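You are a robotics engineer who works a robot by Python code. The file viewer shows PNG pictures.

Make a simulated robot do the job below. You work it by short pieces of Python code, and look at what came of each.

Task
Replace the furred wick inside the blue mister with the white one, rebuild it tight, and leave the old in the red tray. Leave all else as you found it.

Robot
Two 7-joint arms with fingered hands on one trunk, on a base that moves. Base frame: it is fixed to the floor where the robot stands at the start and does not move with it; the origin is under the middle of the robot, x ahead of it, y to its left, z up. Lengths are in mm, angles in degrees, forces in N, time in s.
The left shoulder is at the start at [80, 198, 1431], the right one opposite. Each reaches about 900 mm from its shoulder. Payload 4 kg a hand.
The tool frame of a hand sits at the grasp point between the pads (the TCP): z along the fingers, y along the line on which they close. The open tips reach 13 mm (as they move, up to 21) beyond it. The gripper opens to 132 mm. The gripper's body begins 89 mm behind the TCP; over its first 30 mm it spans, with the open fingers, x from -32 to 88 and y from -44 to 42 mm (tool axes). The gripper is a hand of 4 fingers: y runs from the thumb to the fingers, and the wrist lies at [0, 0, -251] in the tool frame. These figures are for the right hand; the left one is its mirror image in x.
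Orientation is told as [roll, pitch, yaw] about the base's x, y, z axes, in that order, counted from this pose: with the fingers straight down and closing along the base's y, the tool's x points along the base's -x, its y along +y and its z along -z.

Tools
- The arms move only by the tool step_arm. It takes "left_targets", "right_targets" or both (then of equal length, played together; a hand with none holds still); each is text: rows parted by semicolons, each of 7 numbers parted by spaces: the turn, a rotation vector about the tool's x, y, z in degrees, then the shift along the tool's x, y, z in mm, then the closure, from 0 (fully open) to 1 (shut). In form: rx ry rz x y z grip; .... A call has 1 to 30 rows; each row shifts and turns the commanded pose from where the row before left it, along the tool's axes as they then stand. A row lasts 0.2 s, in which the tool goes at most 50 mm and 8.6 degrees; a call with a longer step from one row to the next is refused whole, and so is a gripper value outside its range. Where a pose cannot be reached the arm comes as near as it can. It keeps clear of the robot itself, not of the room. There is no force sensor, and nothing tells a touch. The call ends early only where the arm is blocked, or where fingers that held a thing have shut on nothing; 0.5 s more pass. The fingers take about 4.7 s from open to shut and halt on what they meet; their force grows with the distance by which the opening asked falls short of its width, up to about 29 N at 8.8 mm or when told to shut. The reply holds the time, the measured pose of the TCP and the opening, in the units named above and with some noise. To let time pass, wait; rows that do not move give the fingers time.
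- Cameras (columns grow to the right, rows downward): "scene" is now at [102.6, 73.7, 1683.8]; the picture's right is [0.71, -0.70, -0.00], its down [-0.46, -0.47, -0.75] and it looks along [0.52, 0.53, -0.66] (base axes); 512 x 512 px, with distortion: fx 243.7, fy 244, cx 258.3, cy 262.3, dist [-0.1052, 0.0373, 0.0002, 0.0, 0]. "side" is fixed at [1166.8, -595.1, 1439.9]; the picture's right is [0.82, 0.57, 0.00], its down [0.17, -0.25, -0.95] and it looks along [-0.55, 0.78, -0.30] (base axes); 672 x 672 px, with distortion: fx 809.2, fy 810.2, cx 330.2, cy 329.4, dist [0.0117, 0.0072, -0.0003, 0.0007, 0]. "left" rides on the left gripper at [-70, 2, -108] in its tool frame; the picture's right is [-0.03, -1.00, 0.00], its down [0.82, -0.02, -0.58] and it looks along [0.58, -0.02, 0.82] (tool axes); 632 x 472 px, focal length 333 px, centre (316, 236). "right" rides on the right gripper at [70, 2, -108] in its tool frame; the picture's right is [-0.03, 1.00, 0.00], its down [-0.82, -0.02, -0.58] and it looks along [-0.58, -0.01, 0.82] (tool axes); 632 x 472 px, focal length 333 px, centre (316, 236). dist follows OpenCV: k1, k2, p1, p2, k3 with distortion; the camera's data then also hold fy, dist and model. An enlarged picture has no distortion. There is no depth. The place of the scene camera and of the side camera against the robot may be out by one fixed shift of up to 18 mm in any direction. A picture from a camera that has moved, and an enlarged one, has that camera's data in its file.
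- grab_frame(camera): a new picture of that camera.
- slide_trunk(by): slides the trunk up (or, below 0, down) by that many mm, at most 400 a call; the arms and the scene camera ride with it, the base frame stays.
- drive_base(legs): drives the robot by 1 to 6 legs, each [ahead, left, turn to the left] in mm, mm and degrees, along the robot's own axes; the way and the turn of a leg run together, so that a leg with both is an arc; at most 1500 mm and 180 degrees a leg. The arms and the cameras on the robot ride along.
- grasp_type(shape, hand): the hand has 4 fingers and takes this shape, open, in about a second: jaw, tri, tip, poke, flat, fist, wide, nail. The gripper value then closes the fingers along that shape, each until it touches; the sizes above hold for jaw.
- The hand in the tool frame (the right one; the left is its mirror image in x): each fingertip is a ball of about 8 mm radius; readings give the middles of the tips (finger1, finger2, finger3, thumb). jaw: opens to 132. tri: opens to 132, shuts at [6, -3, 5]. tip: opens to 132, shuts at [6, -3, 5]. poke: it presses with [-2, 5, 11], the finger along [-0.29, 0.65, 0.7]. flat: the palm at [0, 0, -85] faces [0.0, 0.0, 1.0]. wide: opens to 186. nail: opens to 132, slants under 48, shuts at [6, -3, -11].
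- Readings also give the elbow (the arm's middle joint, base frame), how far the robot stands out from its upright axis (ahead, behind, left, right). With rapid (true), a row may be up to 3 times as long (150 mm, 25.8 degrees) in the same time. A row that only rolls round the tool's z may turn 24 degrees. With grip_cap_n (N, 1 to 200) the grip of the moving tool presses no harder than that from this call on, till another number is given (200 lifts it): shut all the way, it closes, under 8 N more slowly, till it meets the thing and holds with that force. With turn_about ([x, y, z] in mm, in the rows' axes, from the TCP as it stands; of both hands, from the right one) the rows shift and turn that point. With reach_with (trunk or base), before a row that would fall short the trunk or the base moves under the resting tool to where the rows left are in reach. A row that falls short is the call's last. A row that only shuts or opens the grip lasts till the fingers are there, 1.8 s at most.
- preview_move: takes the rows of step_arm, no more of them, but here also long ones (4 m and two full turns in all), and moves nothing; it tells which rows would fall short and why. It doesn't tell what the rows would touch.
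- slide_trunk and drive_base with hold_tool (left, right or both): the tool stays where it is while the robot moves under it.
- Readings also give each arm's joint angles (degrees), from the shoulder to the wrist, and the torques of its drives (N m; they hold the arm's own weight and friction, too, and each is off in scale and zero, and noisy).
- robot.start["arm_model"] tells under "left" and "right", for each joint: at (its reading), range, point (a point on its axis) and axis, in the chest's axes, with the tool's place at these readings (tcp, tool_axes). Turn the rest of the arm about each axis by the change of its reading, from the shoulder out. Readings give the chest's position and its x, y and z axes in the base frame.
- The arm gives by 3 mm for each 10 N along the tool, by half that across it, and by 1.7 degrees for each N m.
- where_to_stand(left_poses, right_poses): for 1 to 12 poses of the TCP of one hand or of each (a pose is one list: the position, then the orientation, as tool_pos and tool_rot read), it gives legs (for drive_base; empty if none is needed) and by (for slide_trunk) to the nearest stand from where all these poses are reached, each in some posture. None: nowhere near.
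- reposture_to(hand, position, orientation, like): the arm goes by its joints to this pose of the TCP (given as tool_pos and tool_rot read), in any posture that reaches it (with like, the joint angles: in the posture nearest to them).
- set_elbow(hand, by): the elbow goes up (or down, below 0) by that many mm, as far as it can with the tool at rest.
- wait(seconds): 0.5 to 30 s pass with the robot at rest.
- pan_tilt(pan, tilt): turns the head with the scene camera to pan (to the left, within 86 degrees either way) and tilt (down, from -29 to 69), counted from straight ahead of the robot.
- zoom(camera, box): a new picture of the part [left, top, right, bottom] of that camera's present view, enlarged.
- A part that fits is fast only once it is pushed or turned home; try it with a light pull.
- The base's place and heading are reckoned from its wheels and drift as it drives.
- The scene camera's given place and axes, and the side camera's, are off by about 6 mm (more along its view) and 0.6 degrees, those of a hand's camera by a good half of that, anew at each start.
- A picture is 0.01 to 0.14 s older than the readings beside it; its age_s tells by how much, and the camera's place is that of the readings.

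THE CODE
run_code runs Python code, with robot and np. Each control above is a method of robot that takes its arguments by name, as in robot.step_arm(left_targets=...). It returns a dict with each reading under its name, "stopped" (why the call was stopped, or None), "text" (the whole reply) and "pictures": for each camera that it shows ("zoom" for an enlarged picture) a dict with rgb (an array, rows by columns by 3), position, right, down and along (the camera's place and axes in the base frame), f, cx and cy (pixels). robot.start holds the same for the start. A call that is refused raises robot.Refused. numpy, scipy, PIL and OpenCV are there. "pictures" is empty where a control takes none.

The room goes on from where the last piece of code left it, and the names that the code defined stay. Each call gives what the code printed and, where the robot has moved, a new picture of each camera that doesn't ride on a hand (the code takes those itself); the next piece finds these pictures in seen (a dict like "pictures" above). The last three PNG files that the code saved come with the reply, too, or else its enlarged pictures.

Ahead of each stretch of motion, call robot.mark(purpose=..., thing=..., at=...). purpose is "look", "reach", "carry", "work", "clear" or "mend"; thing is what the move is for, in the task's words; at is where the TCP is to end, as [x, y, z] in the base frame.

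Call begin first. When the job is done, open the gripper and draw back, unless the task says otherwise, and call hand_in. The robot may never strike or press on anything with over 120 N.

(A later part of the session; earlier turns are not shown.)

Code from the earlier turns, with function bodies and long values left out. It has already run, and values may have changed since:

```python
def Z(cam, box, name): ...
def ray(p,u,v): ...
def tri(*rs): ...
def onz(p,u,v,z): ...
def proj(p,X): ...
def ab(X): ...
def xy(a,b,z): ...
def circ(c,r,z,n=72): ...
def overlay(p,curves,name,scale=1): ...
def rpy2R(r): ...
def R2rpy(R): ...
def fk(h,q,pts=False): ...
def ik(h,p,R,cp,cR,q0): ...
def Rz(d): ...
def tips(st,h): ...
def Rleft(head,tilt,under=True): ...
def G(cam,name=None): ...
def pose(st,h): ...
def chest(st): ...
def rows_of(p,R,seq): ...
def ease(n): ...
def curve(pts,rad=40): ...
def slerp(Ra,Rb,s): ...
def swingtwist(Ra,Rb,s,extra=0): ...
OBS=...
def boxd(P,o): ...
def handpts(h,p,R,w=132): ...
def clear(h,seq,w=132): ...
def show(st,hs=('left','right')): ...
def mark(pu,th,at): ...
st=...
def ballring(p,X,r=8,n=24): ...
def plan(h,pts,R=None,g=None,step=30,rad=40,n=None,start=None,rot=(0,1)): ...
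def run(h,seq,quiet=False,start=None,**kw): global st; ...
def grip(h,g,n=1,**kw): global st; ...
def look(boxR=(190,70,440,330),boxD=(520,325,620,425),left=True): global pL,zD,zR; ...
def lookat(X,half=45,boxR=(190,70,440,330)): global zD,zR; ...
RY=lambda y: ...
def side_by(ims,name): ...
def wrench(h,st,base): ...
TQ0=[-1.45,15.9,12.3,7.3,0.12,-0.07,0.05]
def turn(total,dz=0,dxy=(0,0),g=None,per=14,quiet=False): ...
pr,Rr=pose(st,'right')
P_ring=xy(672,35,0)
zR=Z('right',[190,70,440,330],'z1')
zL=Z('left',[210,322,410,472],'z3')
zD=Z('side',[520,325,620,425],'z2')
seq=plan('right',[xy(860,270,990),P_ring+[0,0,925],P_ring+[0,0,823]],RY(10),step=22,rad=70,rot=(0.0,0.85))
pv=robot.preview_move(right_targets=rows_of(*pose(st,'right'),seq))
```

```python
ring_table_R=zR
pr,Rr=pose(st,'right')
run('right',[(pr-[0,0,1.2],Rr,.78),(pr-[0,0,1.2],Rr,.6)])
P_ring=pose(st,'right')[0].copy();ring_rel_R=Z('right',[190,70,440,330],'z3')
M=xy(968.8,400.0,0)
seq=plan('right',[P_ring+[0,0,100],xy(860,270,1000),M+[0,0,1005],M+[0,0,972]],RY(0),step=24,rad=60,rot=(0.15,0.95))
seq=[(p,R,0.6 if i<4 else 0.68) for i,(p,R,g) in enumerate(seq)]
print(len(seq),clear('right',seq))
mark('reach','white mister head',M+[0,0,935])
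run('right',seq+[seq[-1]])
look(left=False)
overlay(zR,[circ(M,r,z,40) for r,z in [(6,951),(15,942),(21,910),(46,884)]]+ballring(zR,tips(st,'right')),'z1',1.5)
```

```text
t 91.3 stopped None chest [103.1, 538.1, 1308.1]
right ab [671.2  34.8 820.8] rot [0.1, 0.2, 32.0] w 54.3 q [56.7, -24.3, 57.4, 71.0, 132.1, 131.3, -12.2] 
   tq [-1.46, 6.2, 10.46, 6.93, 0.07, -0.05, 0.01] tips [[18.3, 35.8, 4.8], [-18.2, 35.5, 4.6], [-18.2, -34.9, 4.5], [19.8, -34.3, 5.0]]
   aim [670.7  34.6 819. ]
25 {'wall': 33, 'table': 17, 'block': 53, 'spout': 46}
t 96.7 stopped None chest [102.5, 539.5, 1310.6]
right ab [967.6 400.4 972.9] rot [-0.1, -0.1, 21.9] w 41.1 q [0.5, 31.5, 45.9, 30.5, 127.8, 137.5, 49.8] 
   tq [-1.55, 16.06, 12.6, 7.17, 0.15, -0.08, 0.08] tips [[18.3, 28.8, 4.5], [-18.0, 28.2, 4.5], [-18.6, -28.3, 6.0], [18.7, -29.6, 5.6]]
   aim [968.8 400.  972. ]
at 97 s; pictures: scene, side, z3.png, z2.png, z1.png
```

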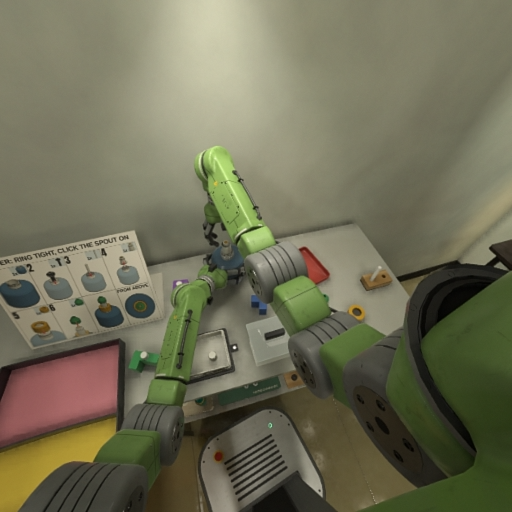

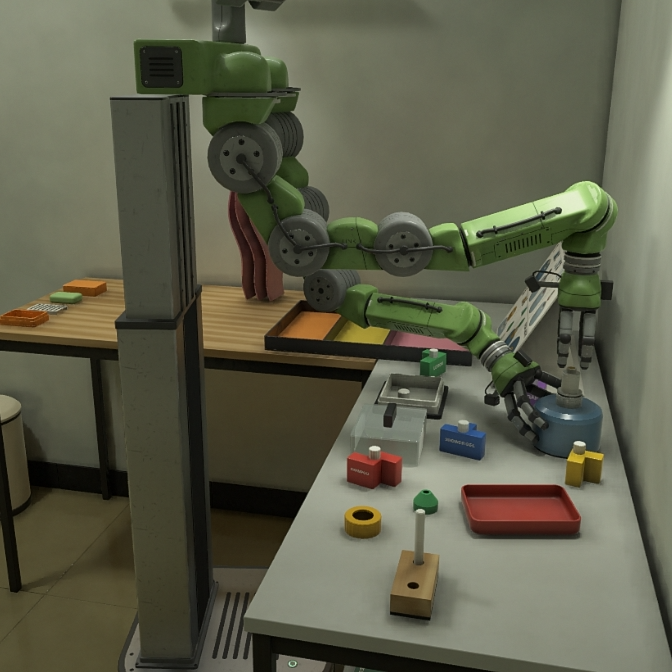

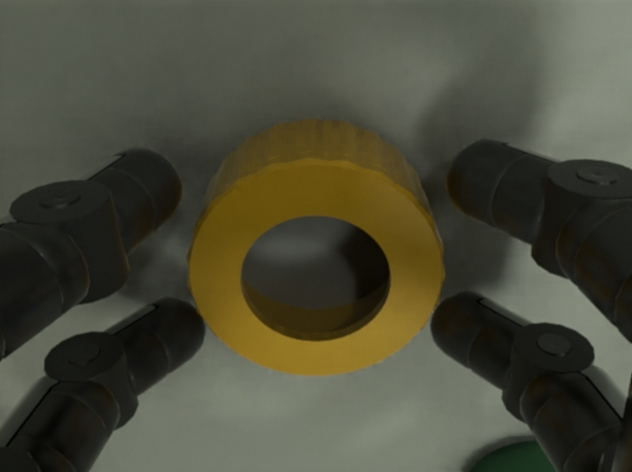

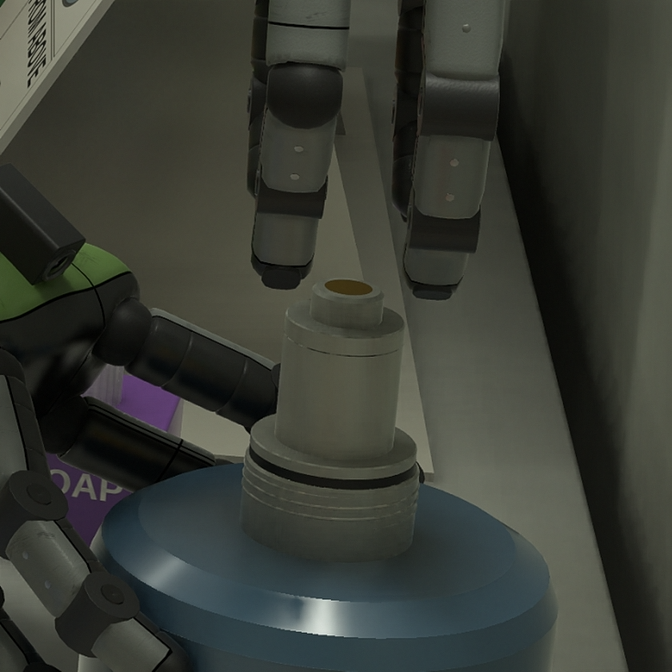

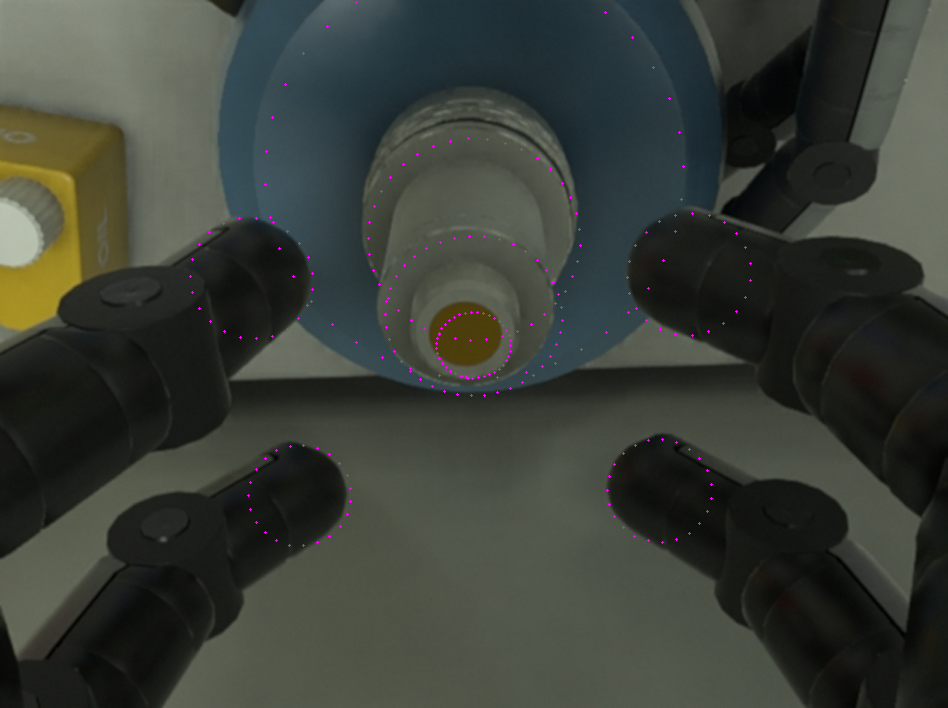

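```python
pr,Rr=pose(st,'right')
tp=xy(967.4,399.1,935)
seq=plan('right',[tp],RY(0),step=8)
run('right',seq)
grip('right',0.99,grip_cap_n=12);print(wrench('right',st,TQ0))
head_grip=pose(st,'right')
zR=Z('right',[190,70,440,330],'z1');zL=Z('left',[210,322,410,472],'z3');zD=Z('side',[520,325,620,425],'z2')
```

```text
t 98.2 stopped None chest [102.5, 539.5, 1310.6]
right ab [968.2 398.4 933.7] rot [-0.1, -0.2, 21.9] w 41.1 q [0.7, 30.4, 40.7, 33.8, 131.8, 131.8, 53.6] 
   tq [-1.76, 16.07, 12.51, 7.51, 0.13, -0.15, 0.13] tips [[18.3, 28.8, 4.5], [-18.0, 28.2, 4.5], [-18.6, -28.3, 6.0], [18.7, -29.6, 5.6]]
   aim [967.4 399.1 935. ]
t 100.3 stopped None chest [102.5, 539.5, 1310.6]
right ab [968.7 398.3 933.5] rot [-0.1, -0.2, 21.9] w 4.6 q [0.7, 30.5, 40.5, 33.7, 131.9, 131.6, 53.6] 
   tq [-1.63, 15.74, 12.65, 6.94, 0.11, -0.02, 0.07] tips [[18.1, 10.4, 2.8], [-18.2, 7.1, 3.7], [-18.3, -4.8, 3.9], [20.2, -8.0, 3.7]]
(array([-0.4, -0.1,  0.1]), np.float64(0.02))
at 100 s; pictures: scene, side, z1.png, z3.png, z2.png
```

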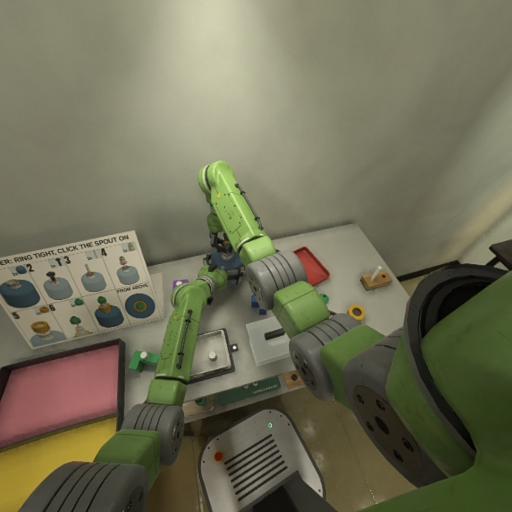

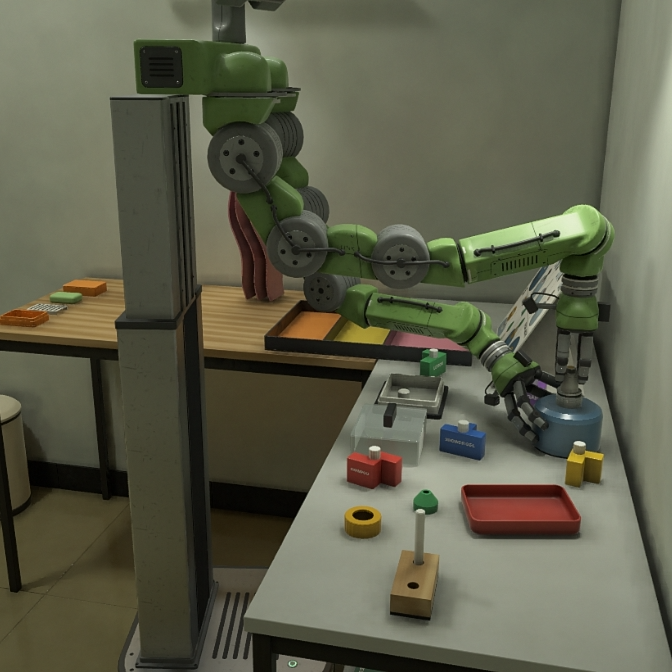

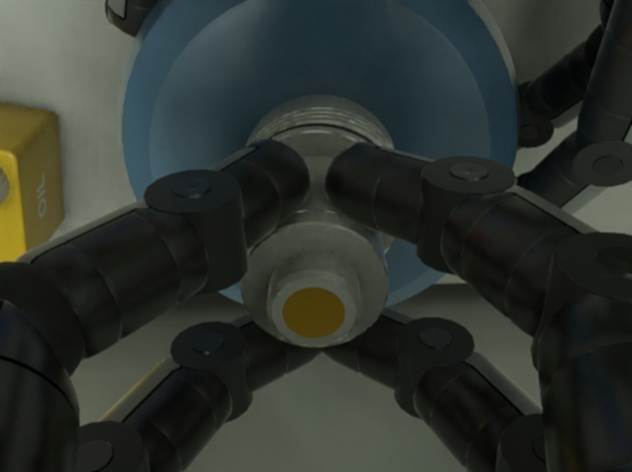

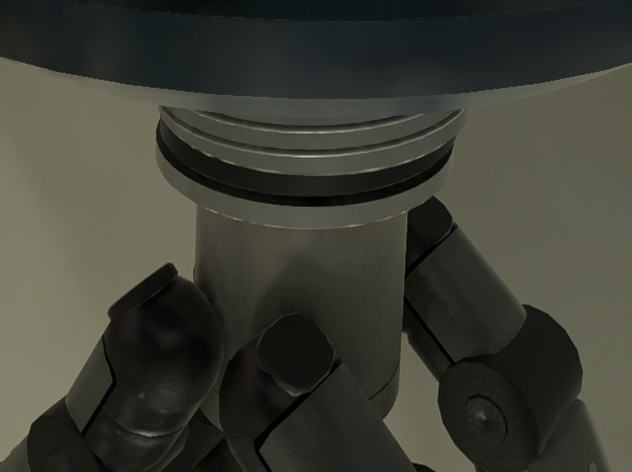

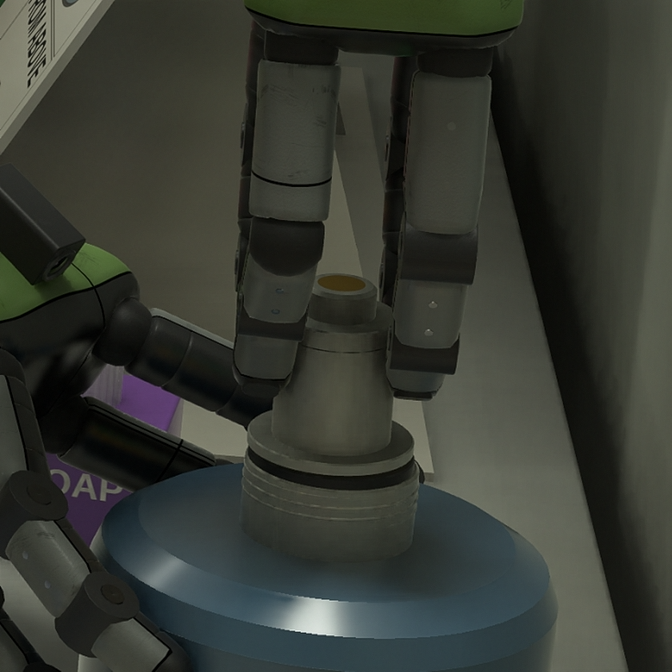

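```python
pr,Rr=pose(st,'right')
P_head=xy(756,30,0)
mark('carry','white mister head',P_head+[0,0,830])
run('right',plan('right',[pr+xy(0.8,0.3,4),pr+xy(0.8,0.3,52)],step=6,rad=2));print(wrench('right',st,TQ0))
zR=Z('right',[190,70,440,330],'z1');zL=Z('left',[210,322,410,472],'z3');zD=Z('side',[520,325,620,425],'z2')
```

```text
t 102.6 stopped None chest [102.6, 539.6, 1310.6]
right ab [969.7 398.6 985. ] rot [-0.1, -0.2, 21.9] w 4.6 q [0.7, 32.2, 47.1, 30.0, 126.0, 139.9, 47.8] 
   tq [-1.85, 15.79, 12.55, 6.87, 0.04, 0.03, 0.04] tips [[18.1, 10.4, 2.8], [-18.2, 7.1, 3.7], [-18.3, -4.8, 3.9], [20.2, -8.0, 3.7]]
   aim [969.5 398.6 985.5]
(array([-1. , -0.4,  0.3]), np.float64(-0.01))
at 103 s; pictures: scene, side, z1.png, z3.png, z2.png
```

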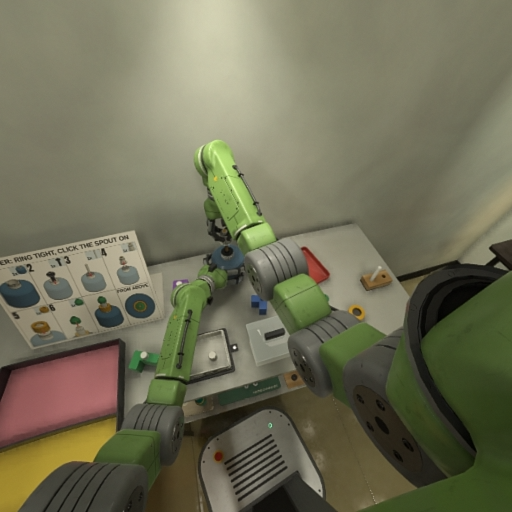

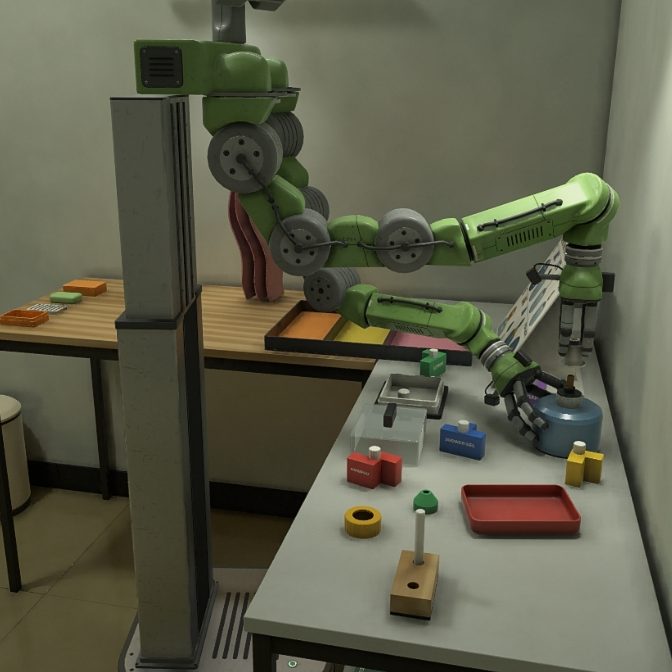

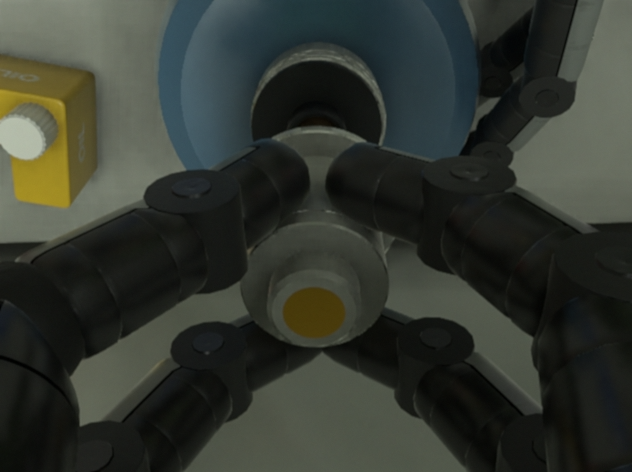

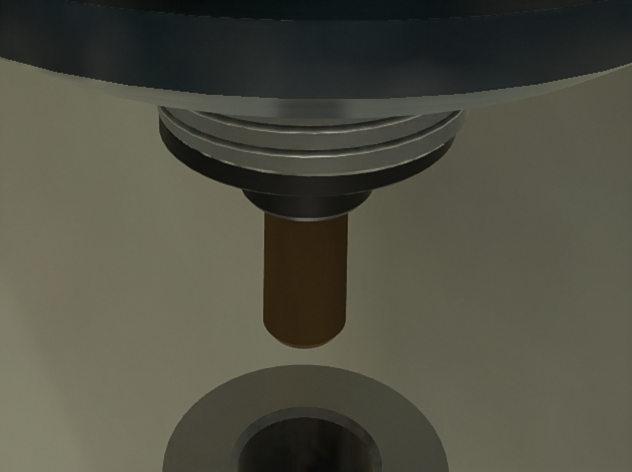

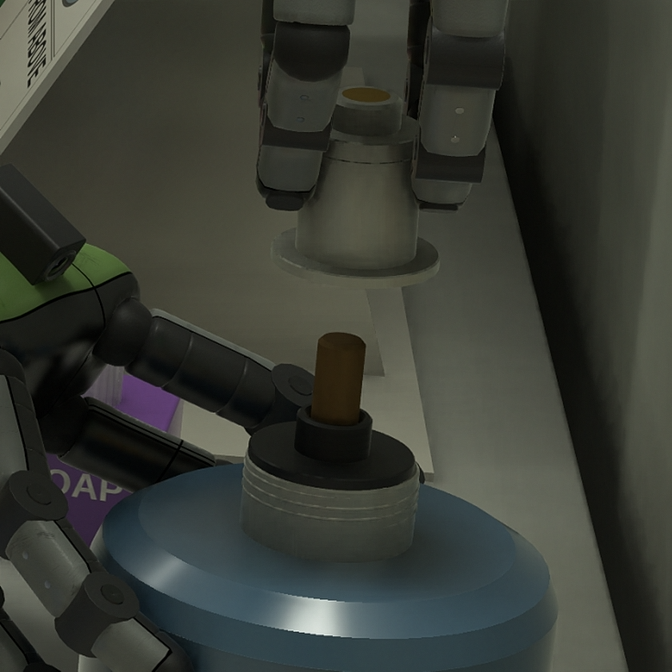

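```python
head_above=dict(pose=pose(st,'right'),R=zR,L=zL,D=zD)
OBS['ring']=(643,699,7,63,827)
seq=plan('right',[xy(880,270,985),P_head+[0,0,925],P_head+[0,0,831.5]],RY(0),step=22,rad=70)
print(len(seq),clear('right',seq))
run('right',seq+[seq[-1]])
lookat(P_head+[0,0,830]);oldwick_S=Z('scene',[205,230,249,274],'z3');oldwick_D=Z('side',[520,325,620,425],'z4')
side_by([zR['rgb'],zD['rgb']],'z1')
```

```text
24 {'wall': 39, 'table': 16, 'tray': 21, 'block': 29, 'spout': 18, 'wick': 38, 'ring': 31}
t 107.9 stopped None chest [104.2, 537.7, 1310.0]
right ab [756.3  30.8 832.6] rot [0.3, 0.3, 22.0] w 3.9 q [49.4, -12.9, 65.6, 46.1, 137.6, 122.8, 10.4] 
   tq [-1.01, 8.66, 11.78, 7.59, 0.11, -0.1, 0.08] tips [[17.7, 9.7, 4.7], [-18.2, 7.1, 3.7], [-18.3, -4.8, 3.9], [20.2, -8.0, 3.7]]
   aim [756.   30.  831.5]
at 108 s; pictures: scene, side, z3.png, z4.png, z1.png
```

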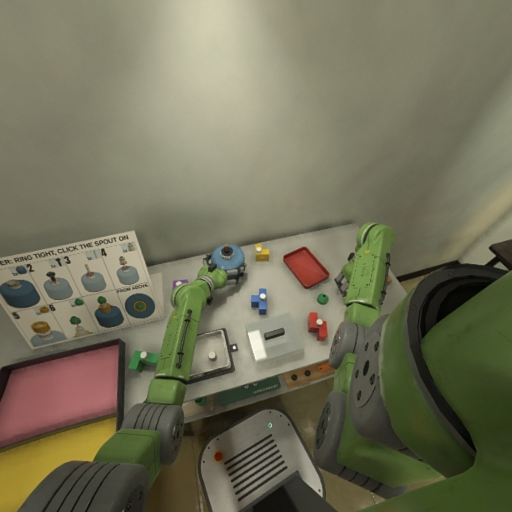

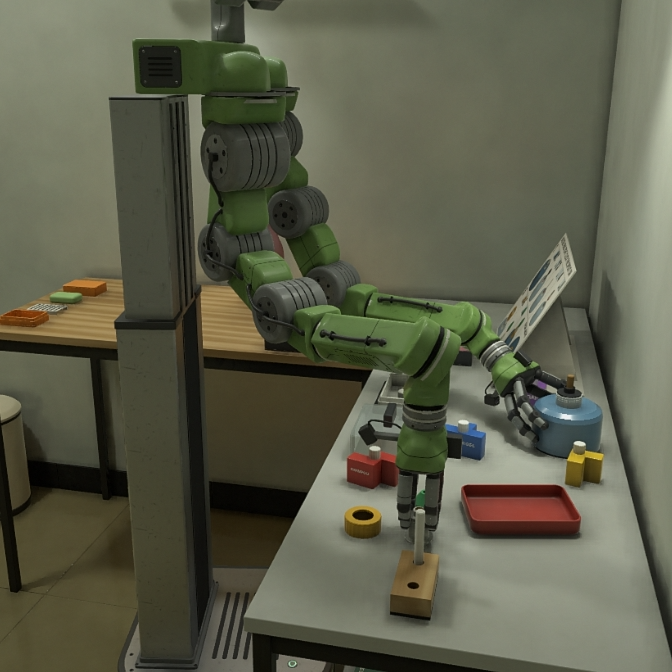

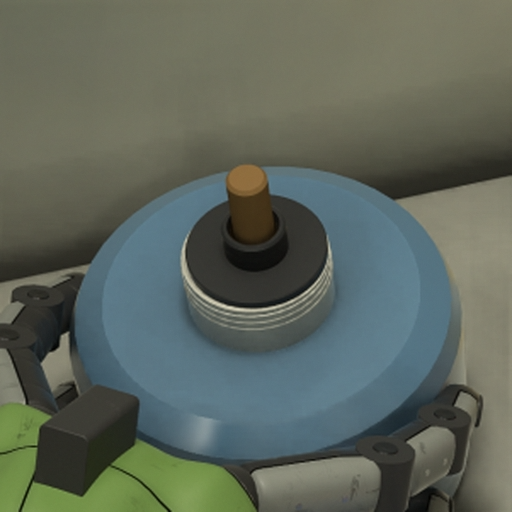

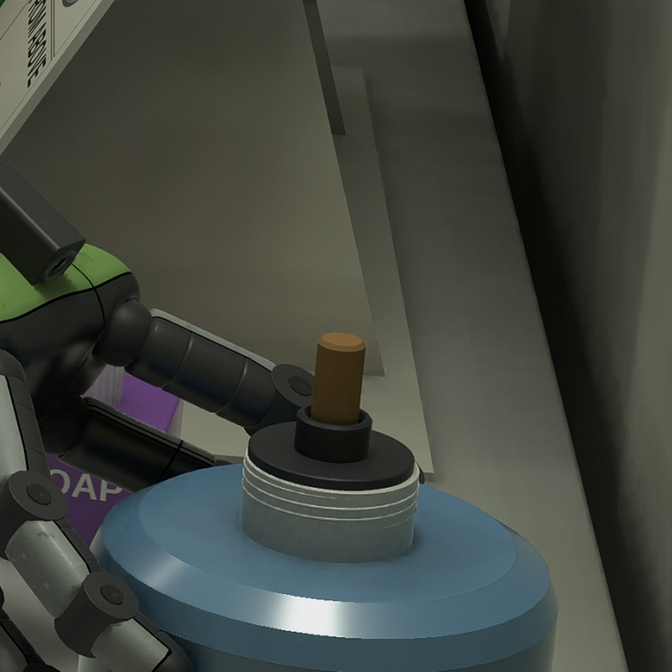

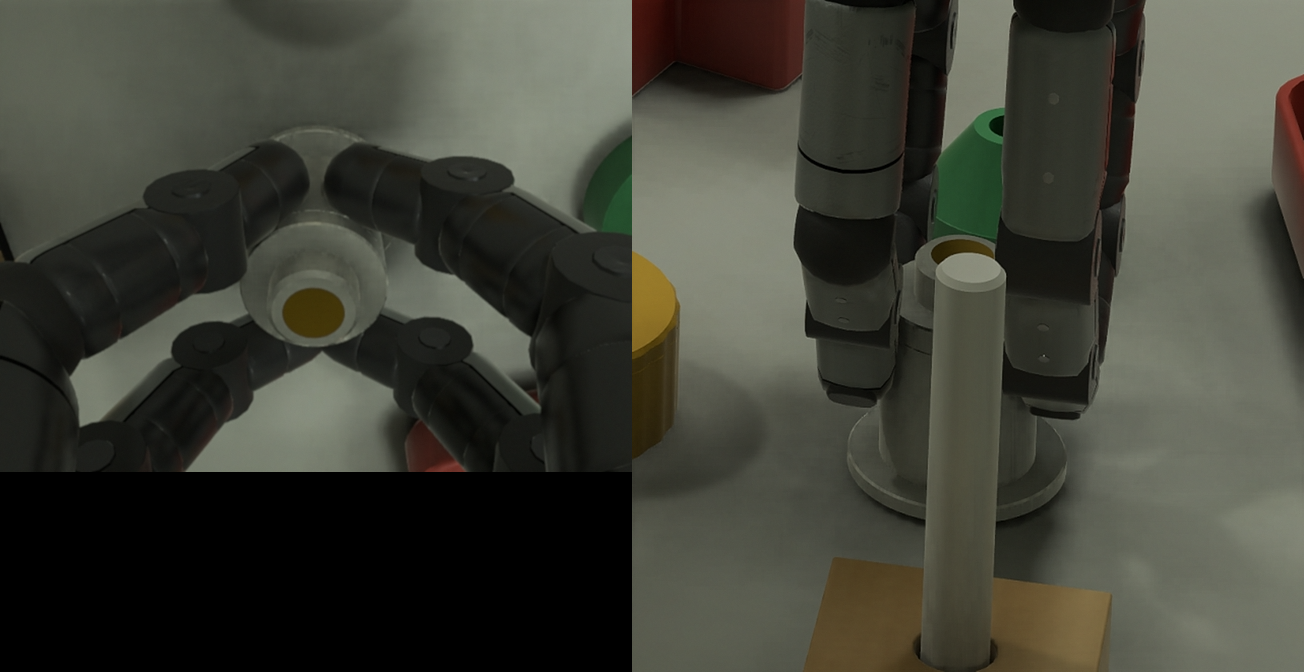

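```python
pr,Rr=pose(st,'right')
run('right',[(pr-[0,0,2],Rr,.99),(pr-[0,0,3.8],Rr,.99)]);head_tq=st['right_joint torques']
grip('right',0.76)
P_head=pose(st,'right')[0].copy();head_rel_R=Z('right',[190,70,440,330],'z3')
OBS['head']=(733,778,8,53,848)
M=xy(968.0,399.3,0)
W=M+xy(18,0,0)
seq=plan('right',[P_head+[0,0,85],xy(890,270,985),W+[0,0,990],W+[0,0,960]],RY(0),step=24,rad=55)
print(len(seq),clear('right',seq))
mark('reach','furred wick',W+[0,0,934])
run('right',seq+[seq[-1]])
look(left=False,boxR=(190,40,440,300))
overlay(zR,[circ(M,r,z,30) for r,z in [(5,937),(9.5,915.5),(21,907),(46,884)]]+ballring(zR,tips(st,'right')),'z1',1.5)
```

```text
t 108.8 stopped None chest [103.3, 538.4, 1310.5]
right ab [756.3  28.7 828.6] rot [0.0, 0.1, 22.0] w 3.9 q [49.4, -12.7, 65.1, 46.2, 137.9, 122.2, 10.7] 
   tq [-1.59, 8.28, 10.05, 5.89, 0.09, -0.25, 0.11] tips [[17.9, 10.2, 4.0], [-18.2, 7.1, 3.7], [-18.3, -4.8, 3.9], [20.2, -8.0, 3.7]]
   aim [756.3  30.8 828.8]
t 110.4 stopped None chest [104.2, 537.1, 1310.6]
right ab [754.   29.5 826.9] rot [0.1, 0.2, 22.0] w 32.7 q [49.5, -12.8, 64.9, 46.2, 138.0, 122.0, 10.8] 
   tq [-1.97, 8.78, 11.57, 7.17, 0.11, -0.06, 0.05] tips [[17.3, 24.2, 5.2], [-17.4, 22.6, 4.7], [-17.8, -23.8, 5.7], [18.6, -23.9, 4.8]]
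23 {'wall': 16, 'table': 23, 'tray': 18, 'block': 32, 'spout': 24, 'wick': 37, 'ring': 30, 'head': -8}
t 115.5 stopped None chest [103.9, 539.4, 1308.7]
right ab [988.  399.8 959.8] rot [-0.1, 0.1, 22.0] w 31.8 q [1.0, 38.8, 34.6, 32.6, 130.0, 134.3, 51.4] 
   tq [-1.55, 16.9, 12.56, 7.2, 0.07, -0.1, 0.08] tips [[17.3, 24.2, 5.2], [-17.8, 23.9, 4.9], [-17.8, -23.8, 5.7], [18.6, -23.9, 4.8]]
   aim [986.  399.3 960. ]
at 116 s; pictures: scene, side, z3.png, z2.png, z1.png
```

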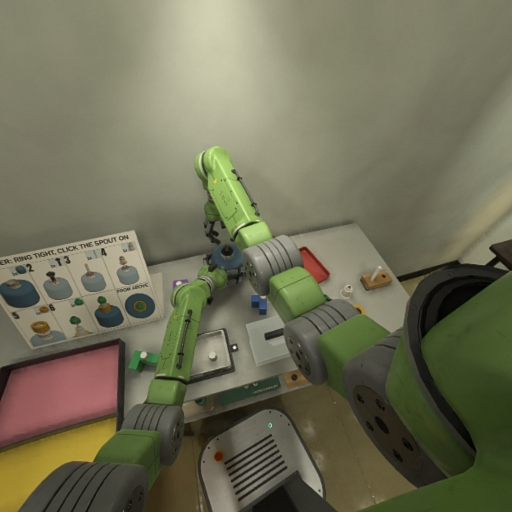

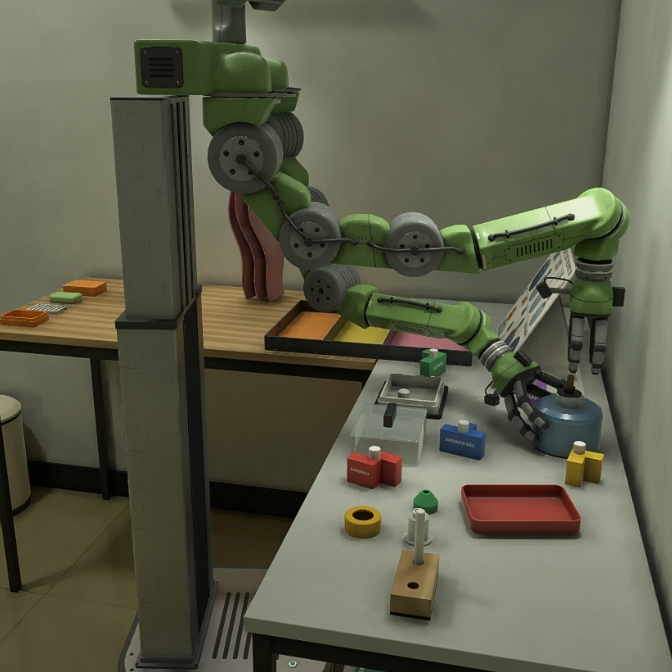

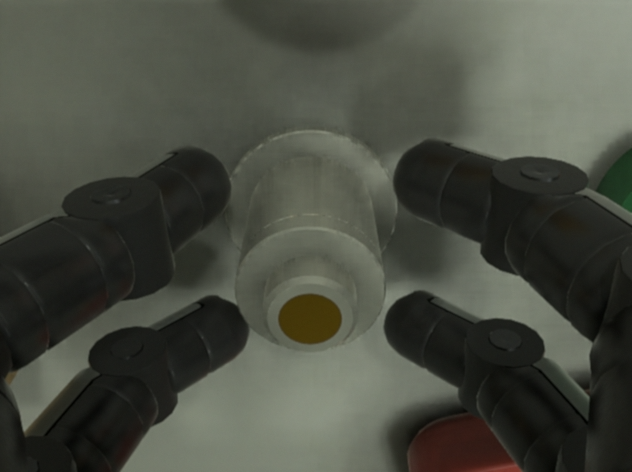

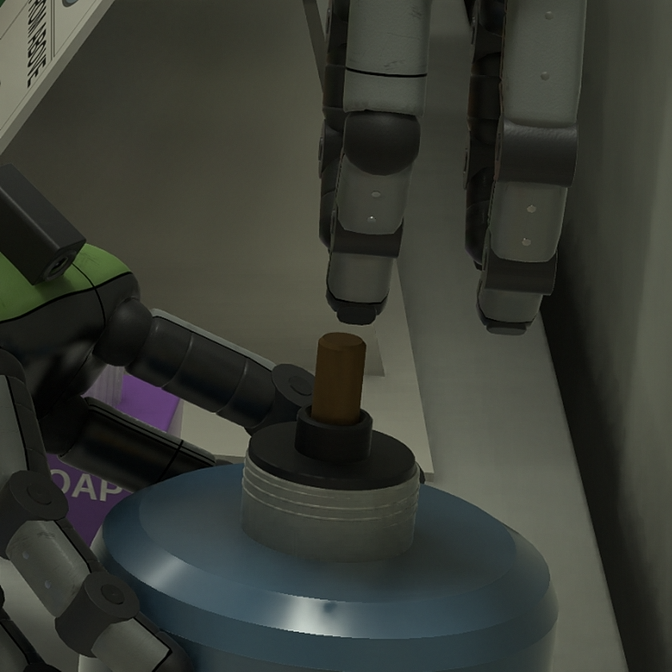

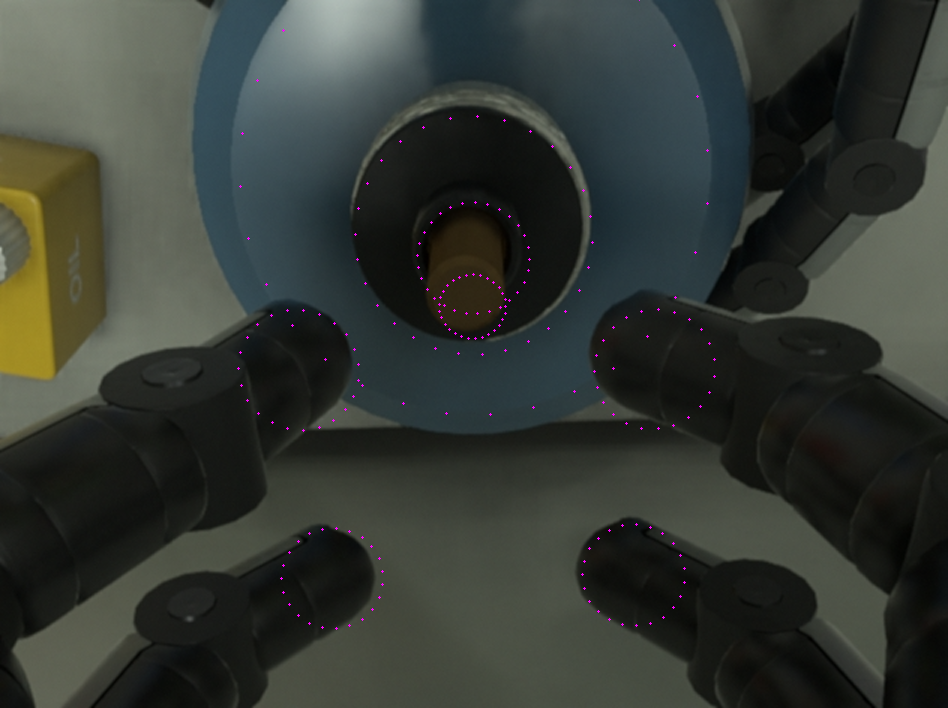

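```python
pr,Rr=pose(st,'right')
run('right',plan('right',[pr+xy(-2,-0.6,-25)],RY(0),g=0.78,step=6))
zR0=Z('right',[190,40,440,300],'z1');zD0=Z('side',[520,325,620,425],'z2')
grip('right',0.99,grip_cap_n=12);print(wrench('right',st,TQ0))
old_grip=pose(st,'right')
zR=Z('right',[190,40,440,300],'z1');zL=Z('left',[210,322,410,472],'z3');zD=Z('side',[520,325,620,425],'z2')
side_by([zR0['rgb'],zR['rgb']],'z1');side_by([zD0['rgb'],zD['rgb']],'z2')
```

```text
t 116.9 stopped None chest [103.8, 539.4, 1308.7]
right ab [984.  400.  936.5] rot [-0.1, 0.0, 22.0] w 29.0 q [0.9, 37.6, 31.8, 34.6, 132.4, 130.8, 53.9] 
   tq [-1.55, 16.36, 12.51, 7.38, 0.11, -0.02, 0.09] tips [[18.1, 22.0, 5.5], [-18.2, 22.4, 5.4], [-17.8, -21.9, 5.6], [17.7, -22.2, 4.4]]
   aim [986.  399.2 934.8]
t 119.3 stopped None chest [103.8, 539.4, 1308.7]
right ab [984.1 399.9 936.5] rot [-0.1, 0.0, 22.0] w 1.8 q [0.9, 37.6, 31.9, 34.6, 132.4, 130.8, 53.9] 
   tq [-1.81, 16.83, 12.37, 7.39, 0.12, -0.01, 0.08] tips [[17.9, 13.0, 4.8], [-18.5, 4.7, 5.3], [-17.7, -5.8, 5.2], [17.8, -9.0, 5.3]]
(array([-0.3,  0.1,  0.9]), np.float64(0.03))
at 119 s; pictures: scene, side, z3.png, z1.png, z2.png
```

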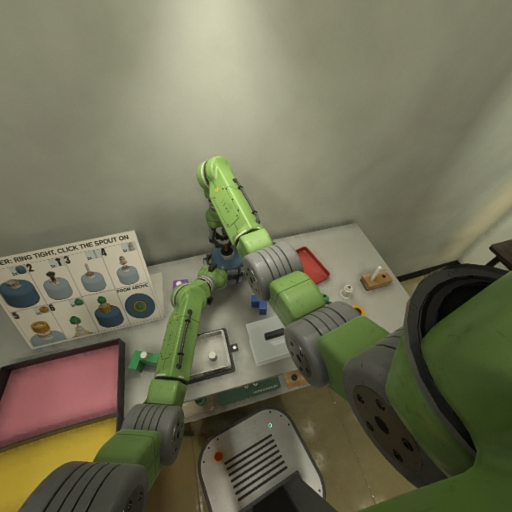

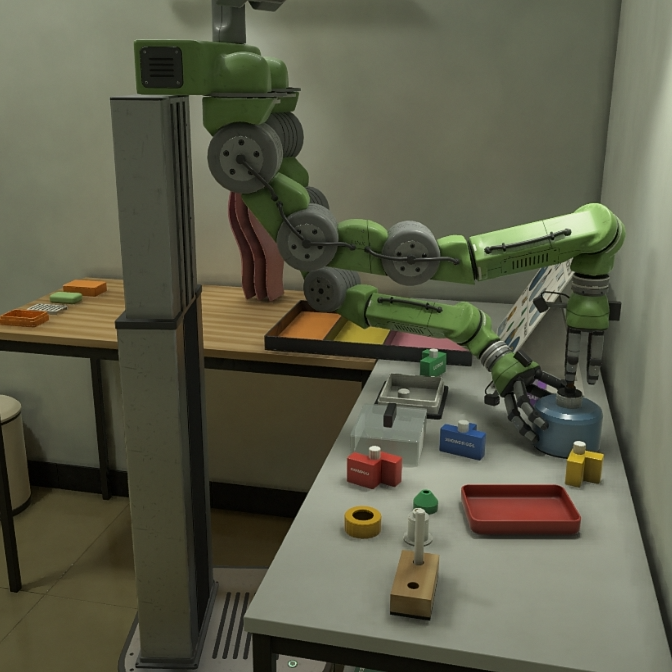

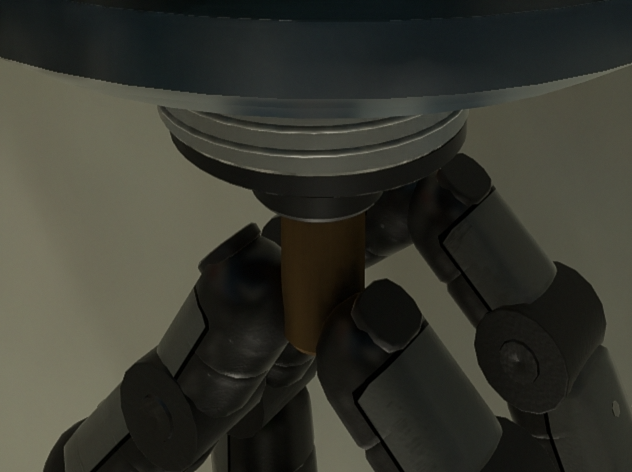

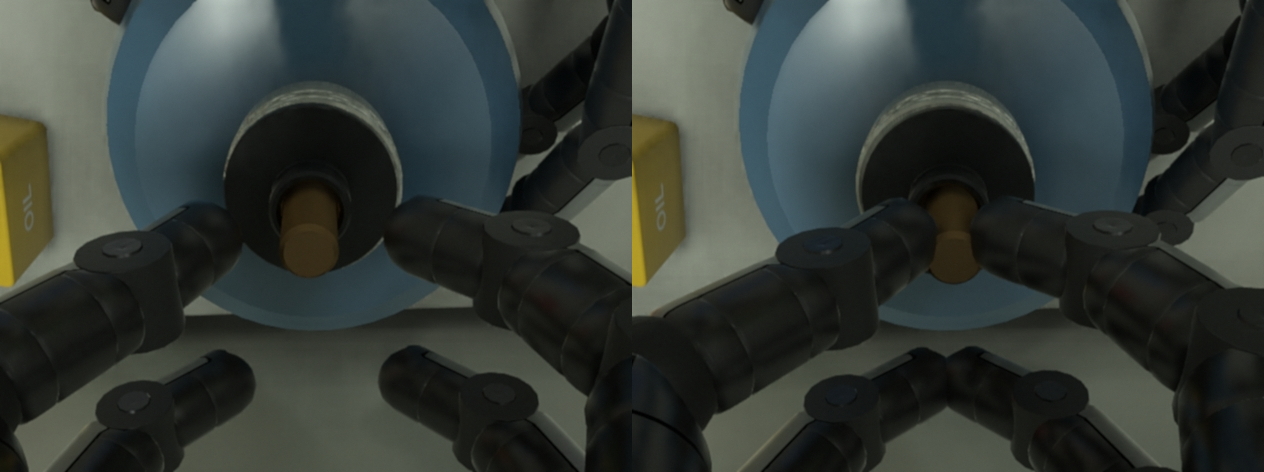

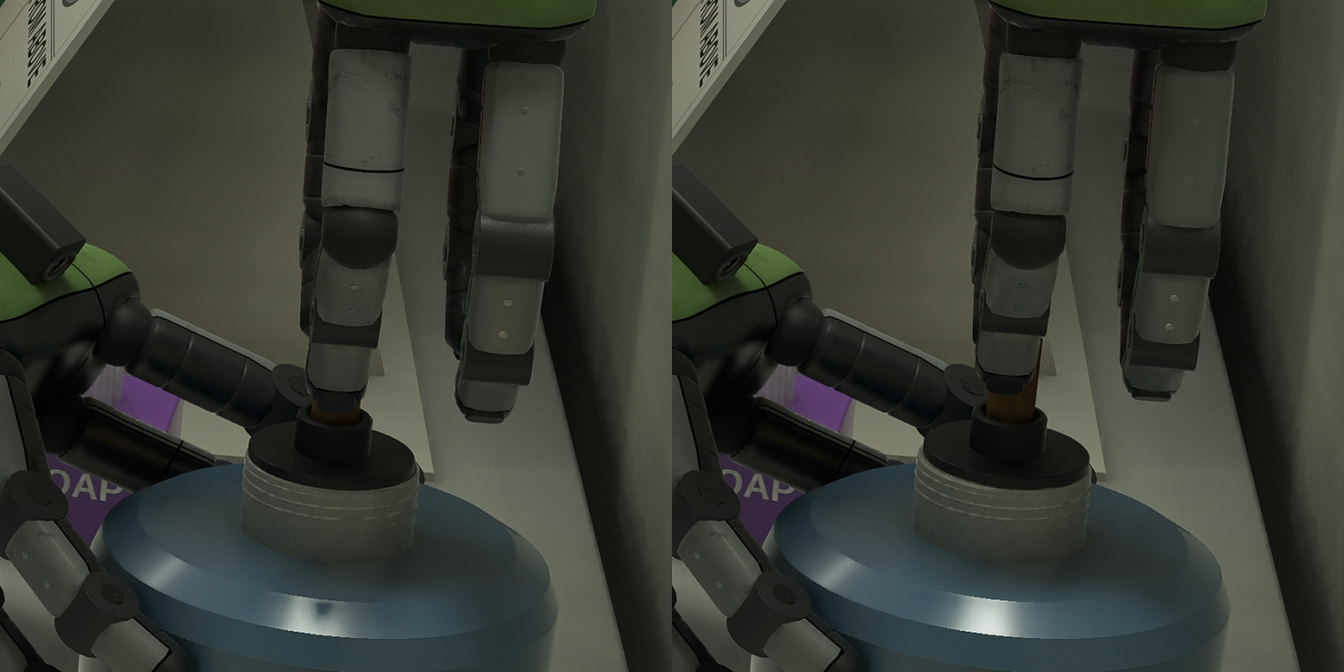

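```python
pr,Rr=pose(st,'right')
mark('work','furred wick (draw out)',pr+[0,0,100])
run('right',[(pr+xy(-0.4,-2.2,0)*min(1,(i+1)/2)+[0,0,z],Rr,.99) for i,z in enumerate([0.5,2,5,10,16,23,30,36,40])]);print(wrench('right',st,TQ0))
zR=Z('right',[190,40,440,300],'z1');zL=Z('left',[210,322,410,472],'z3');zD=Z('side',[520,325,620,425],'z2')
```

```text
t 121.5 stopped None chest [103.7, 539.3, 1308.7]
right ab [984.2 396.3 977. ] rot [-0.1, -0.2, 22.0] w 1.4 q [1.2, 38.2, 37.4, 32.4, 127.7, 137.6, 48.9] 
   tq [-1.52, 17.33, 11.8, 6.8, 0.05, -0.01, 0.03] tips [[17.9, 13.0, 4.8], [-18.5, 4.7, 5.3], [-17.7, -5.8, 5.2], [17.8, -9.0, 5.3]]
   aim [983.7 397.7 976.5]
(array([-0.6, -0.3,  0.4]), np.float64(-0.02))
at 122 s; pictures: scene, side, z1.png, z3.png, z2.png
```

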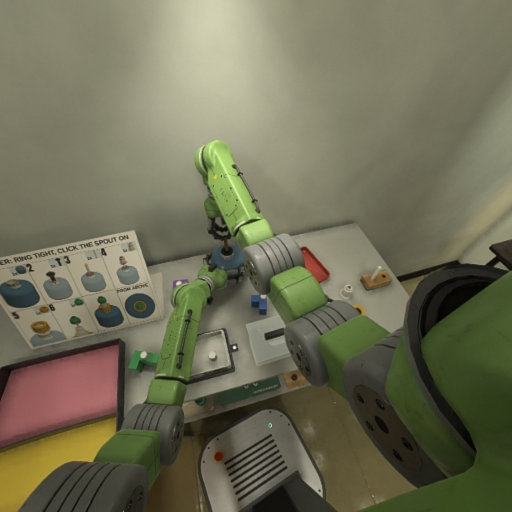

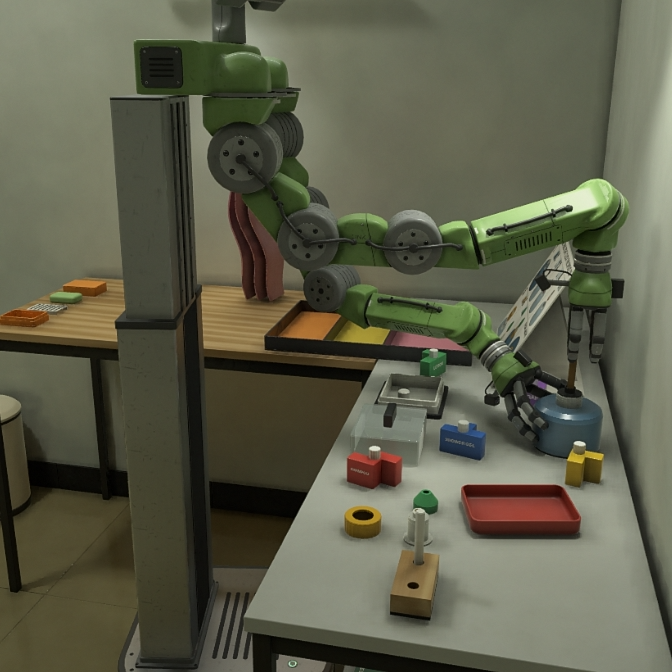

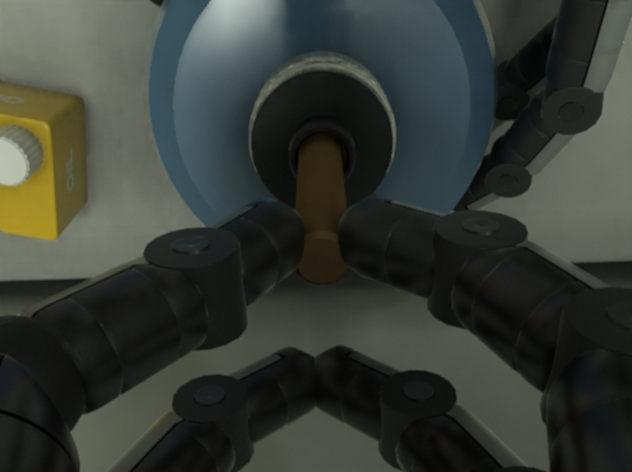

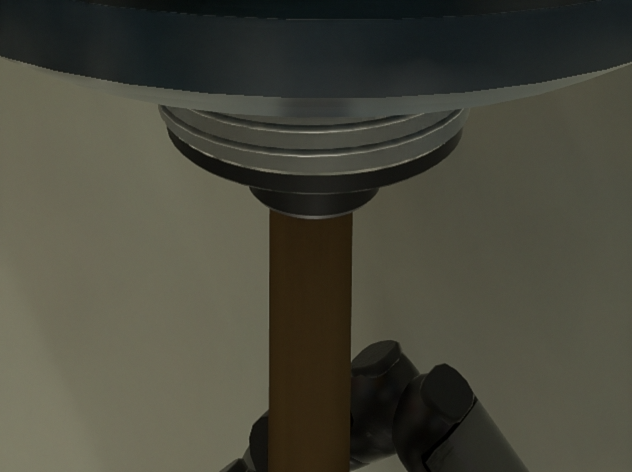

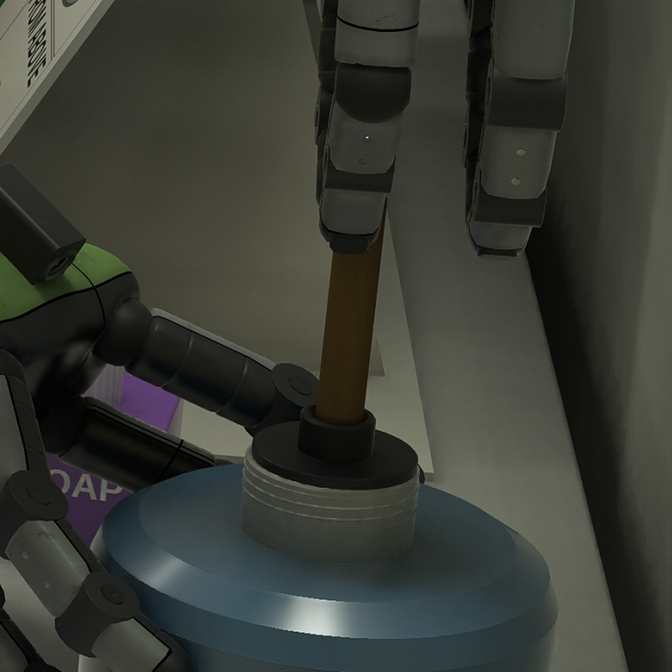

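```python
pr,Rr=pose(st,'right')
run('right',plan('right',[pr+xy(0.3,0.3,56)],step=8));print(wrench('right',st,TQ0))
zR=Z('right',[190,20,440,280],'z1');zL=Z('left',[210,322,410,472],'z3');zD=Z('side',[505,295,635,425],'z2')
old_above=dict(pose=pose(st,'right'),R=zR,L=zL,D=zD)
```

```text
t 123.4 stopped None chest [103.7, 539.4, 1308.7]
right ab [ 986.4  399.2 1033.3] rot [-0.1, -0.2, 22.0] w 1.4 q [1.0, 41.0, 44.5, 26.6, 121.3, 146.1, 42.6] 
   tq [-1.51, 17.59, 11.59, 6.61, 0.06, 0.03, 0.02] tips [[17.9, 13.0, 4.8], [-18.5, 4.7, 5.3], [-17.7, -5.8, 5.2], [17.8, -9.0, 5.3]]
   aim [ 984.5  396.6 1033. ]
(array([-1. , -0.4,  0.4]), np.float64(-0.03))
at 123 s; pictures: scene, side, z1.png, z3.png, z2.png
```

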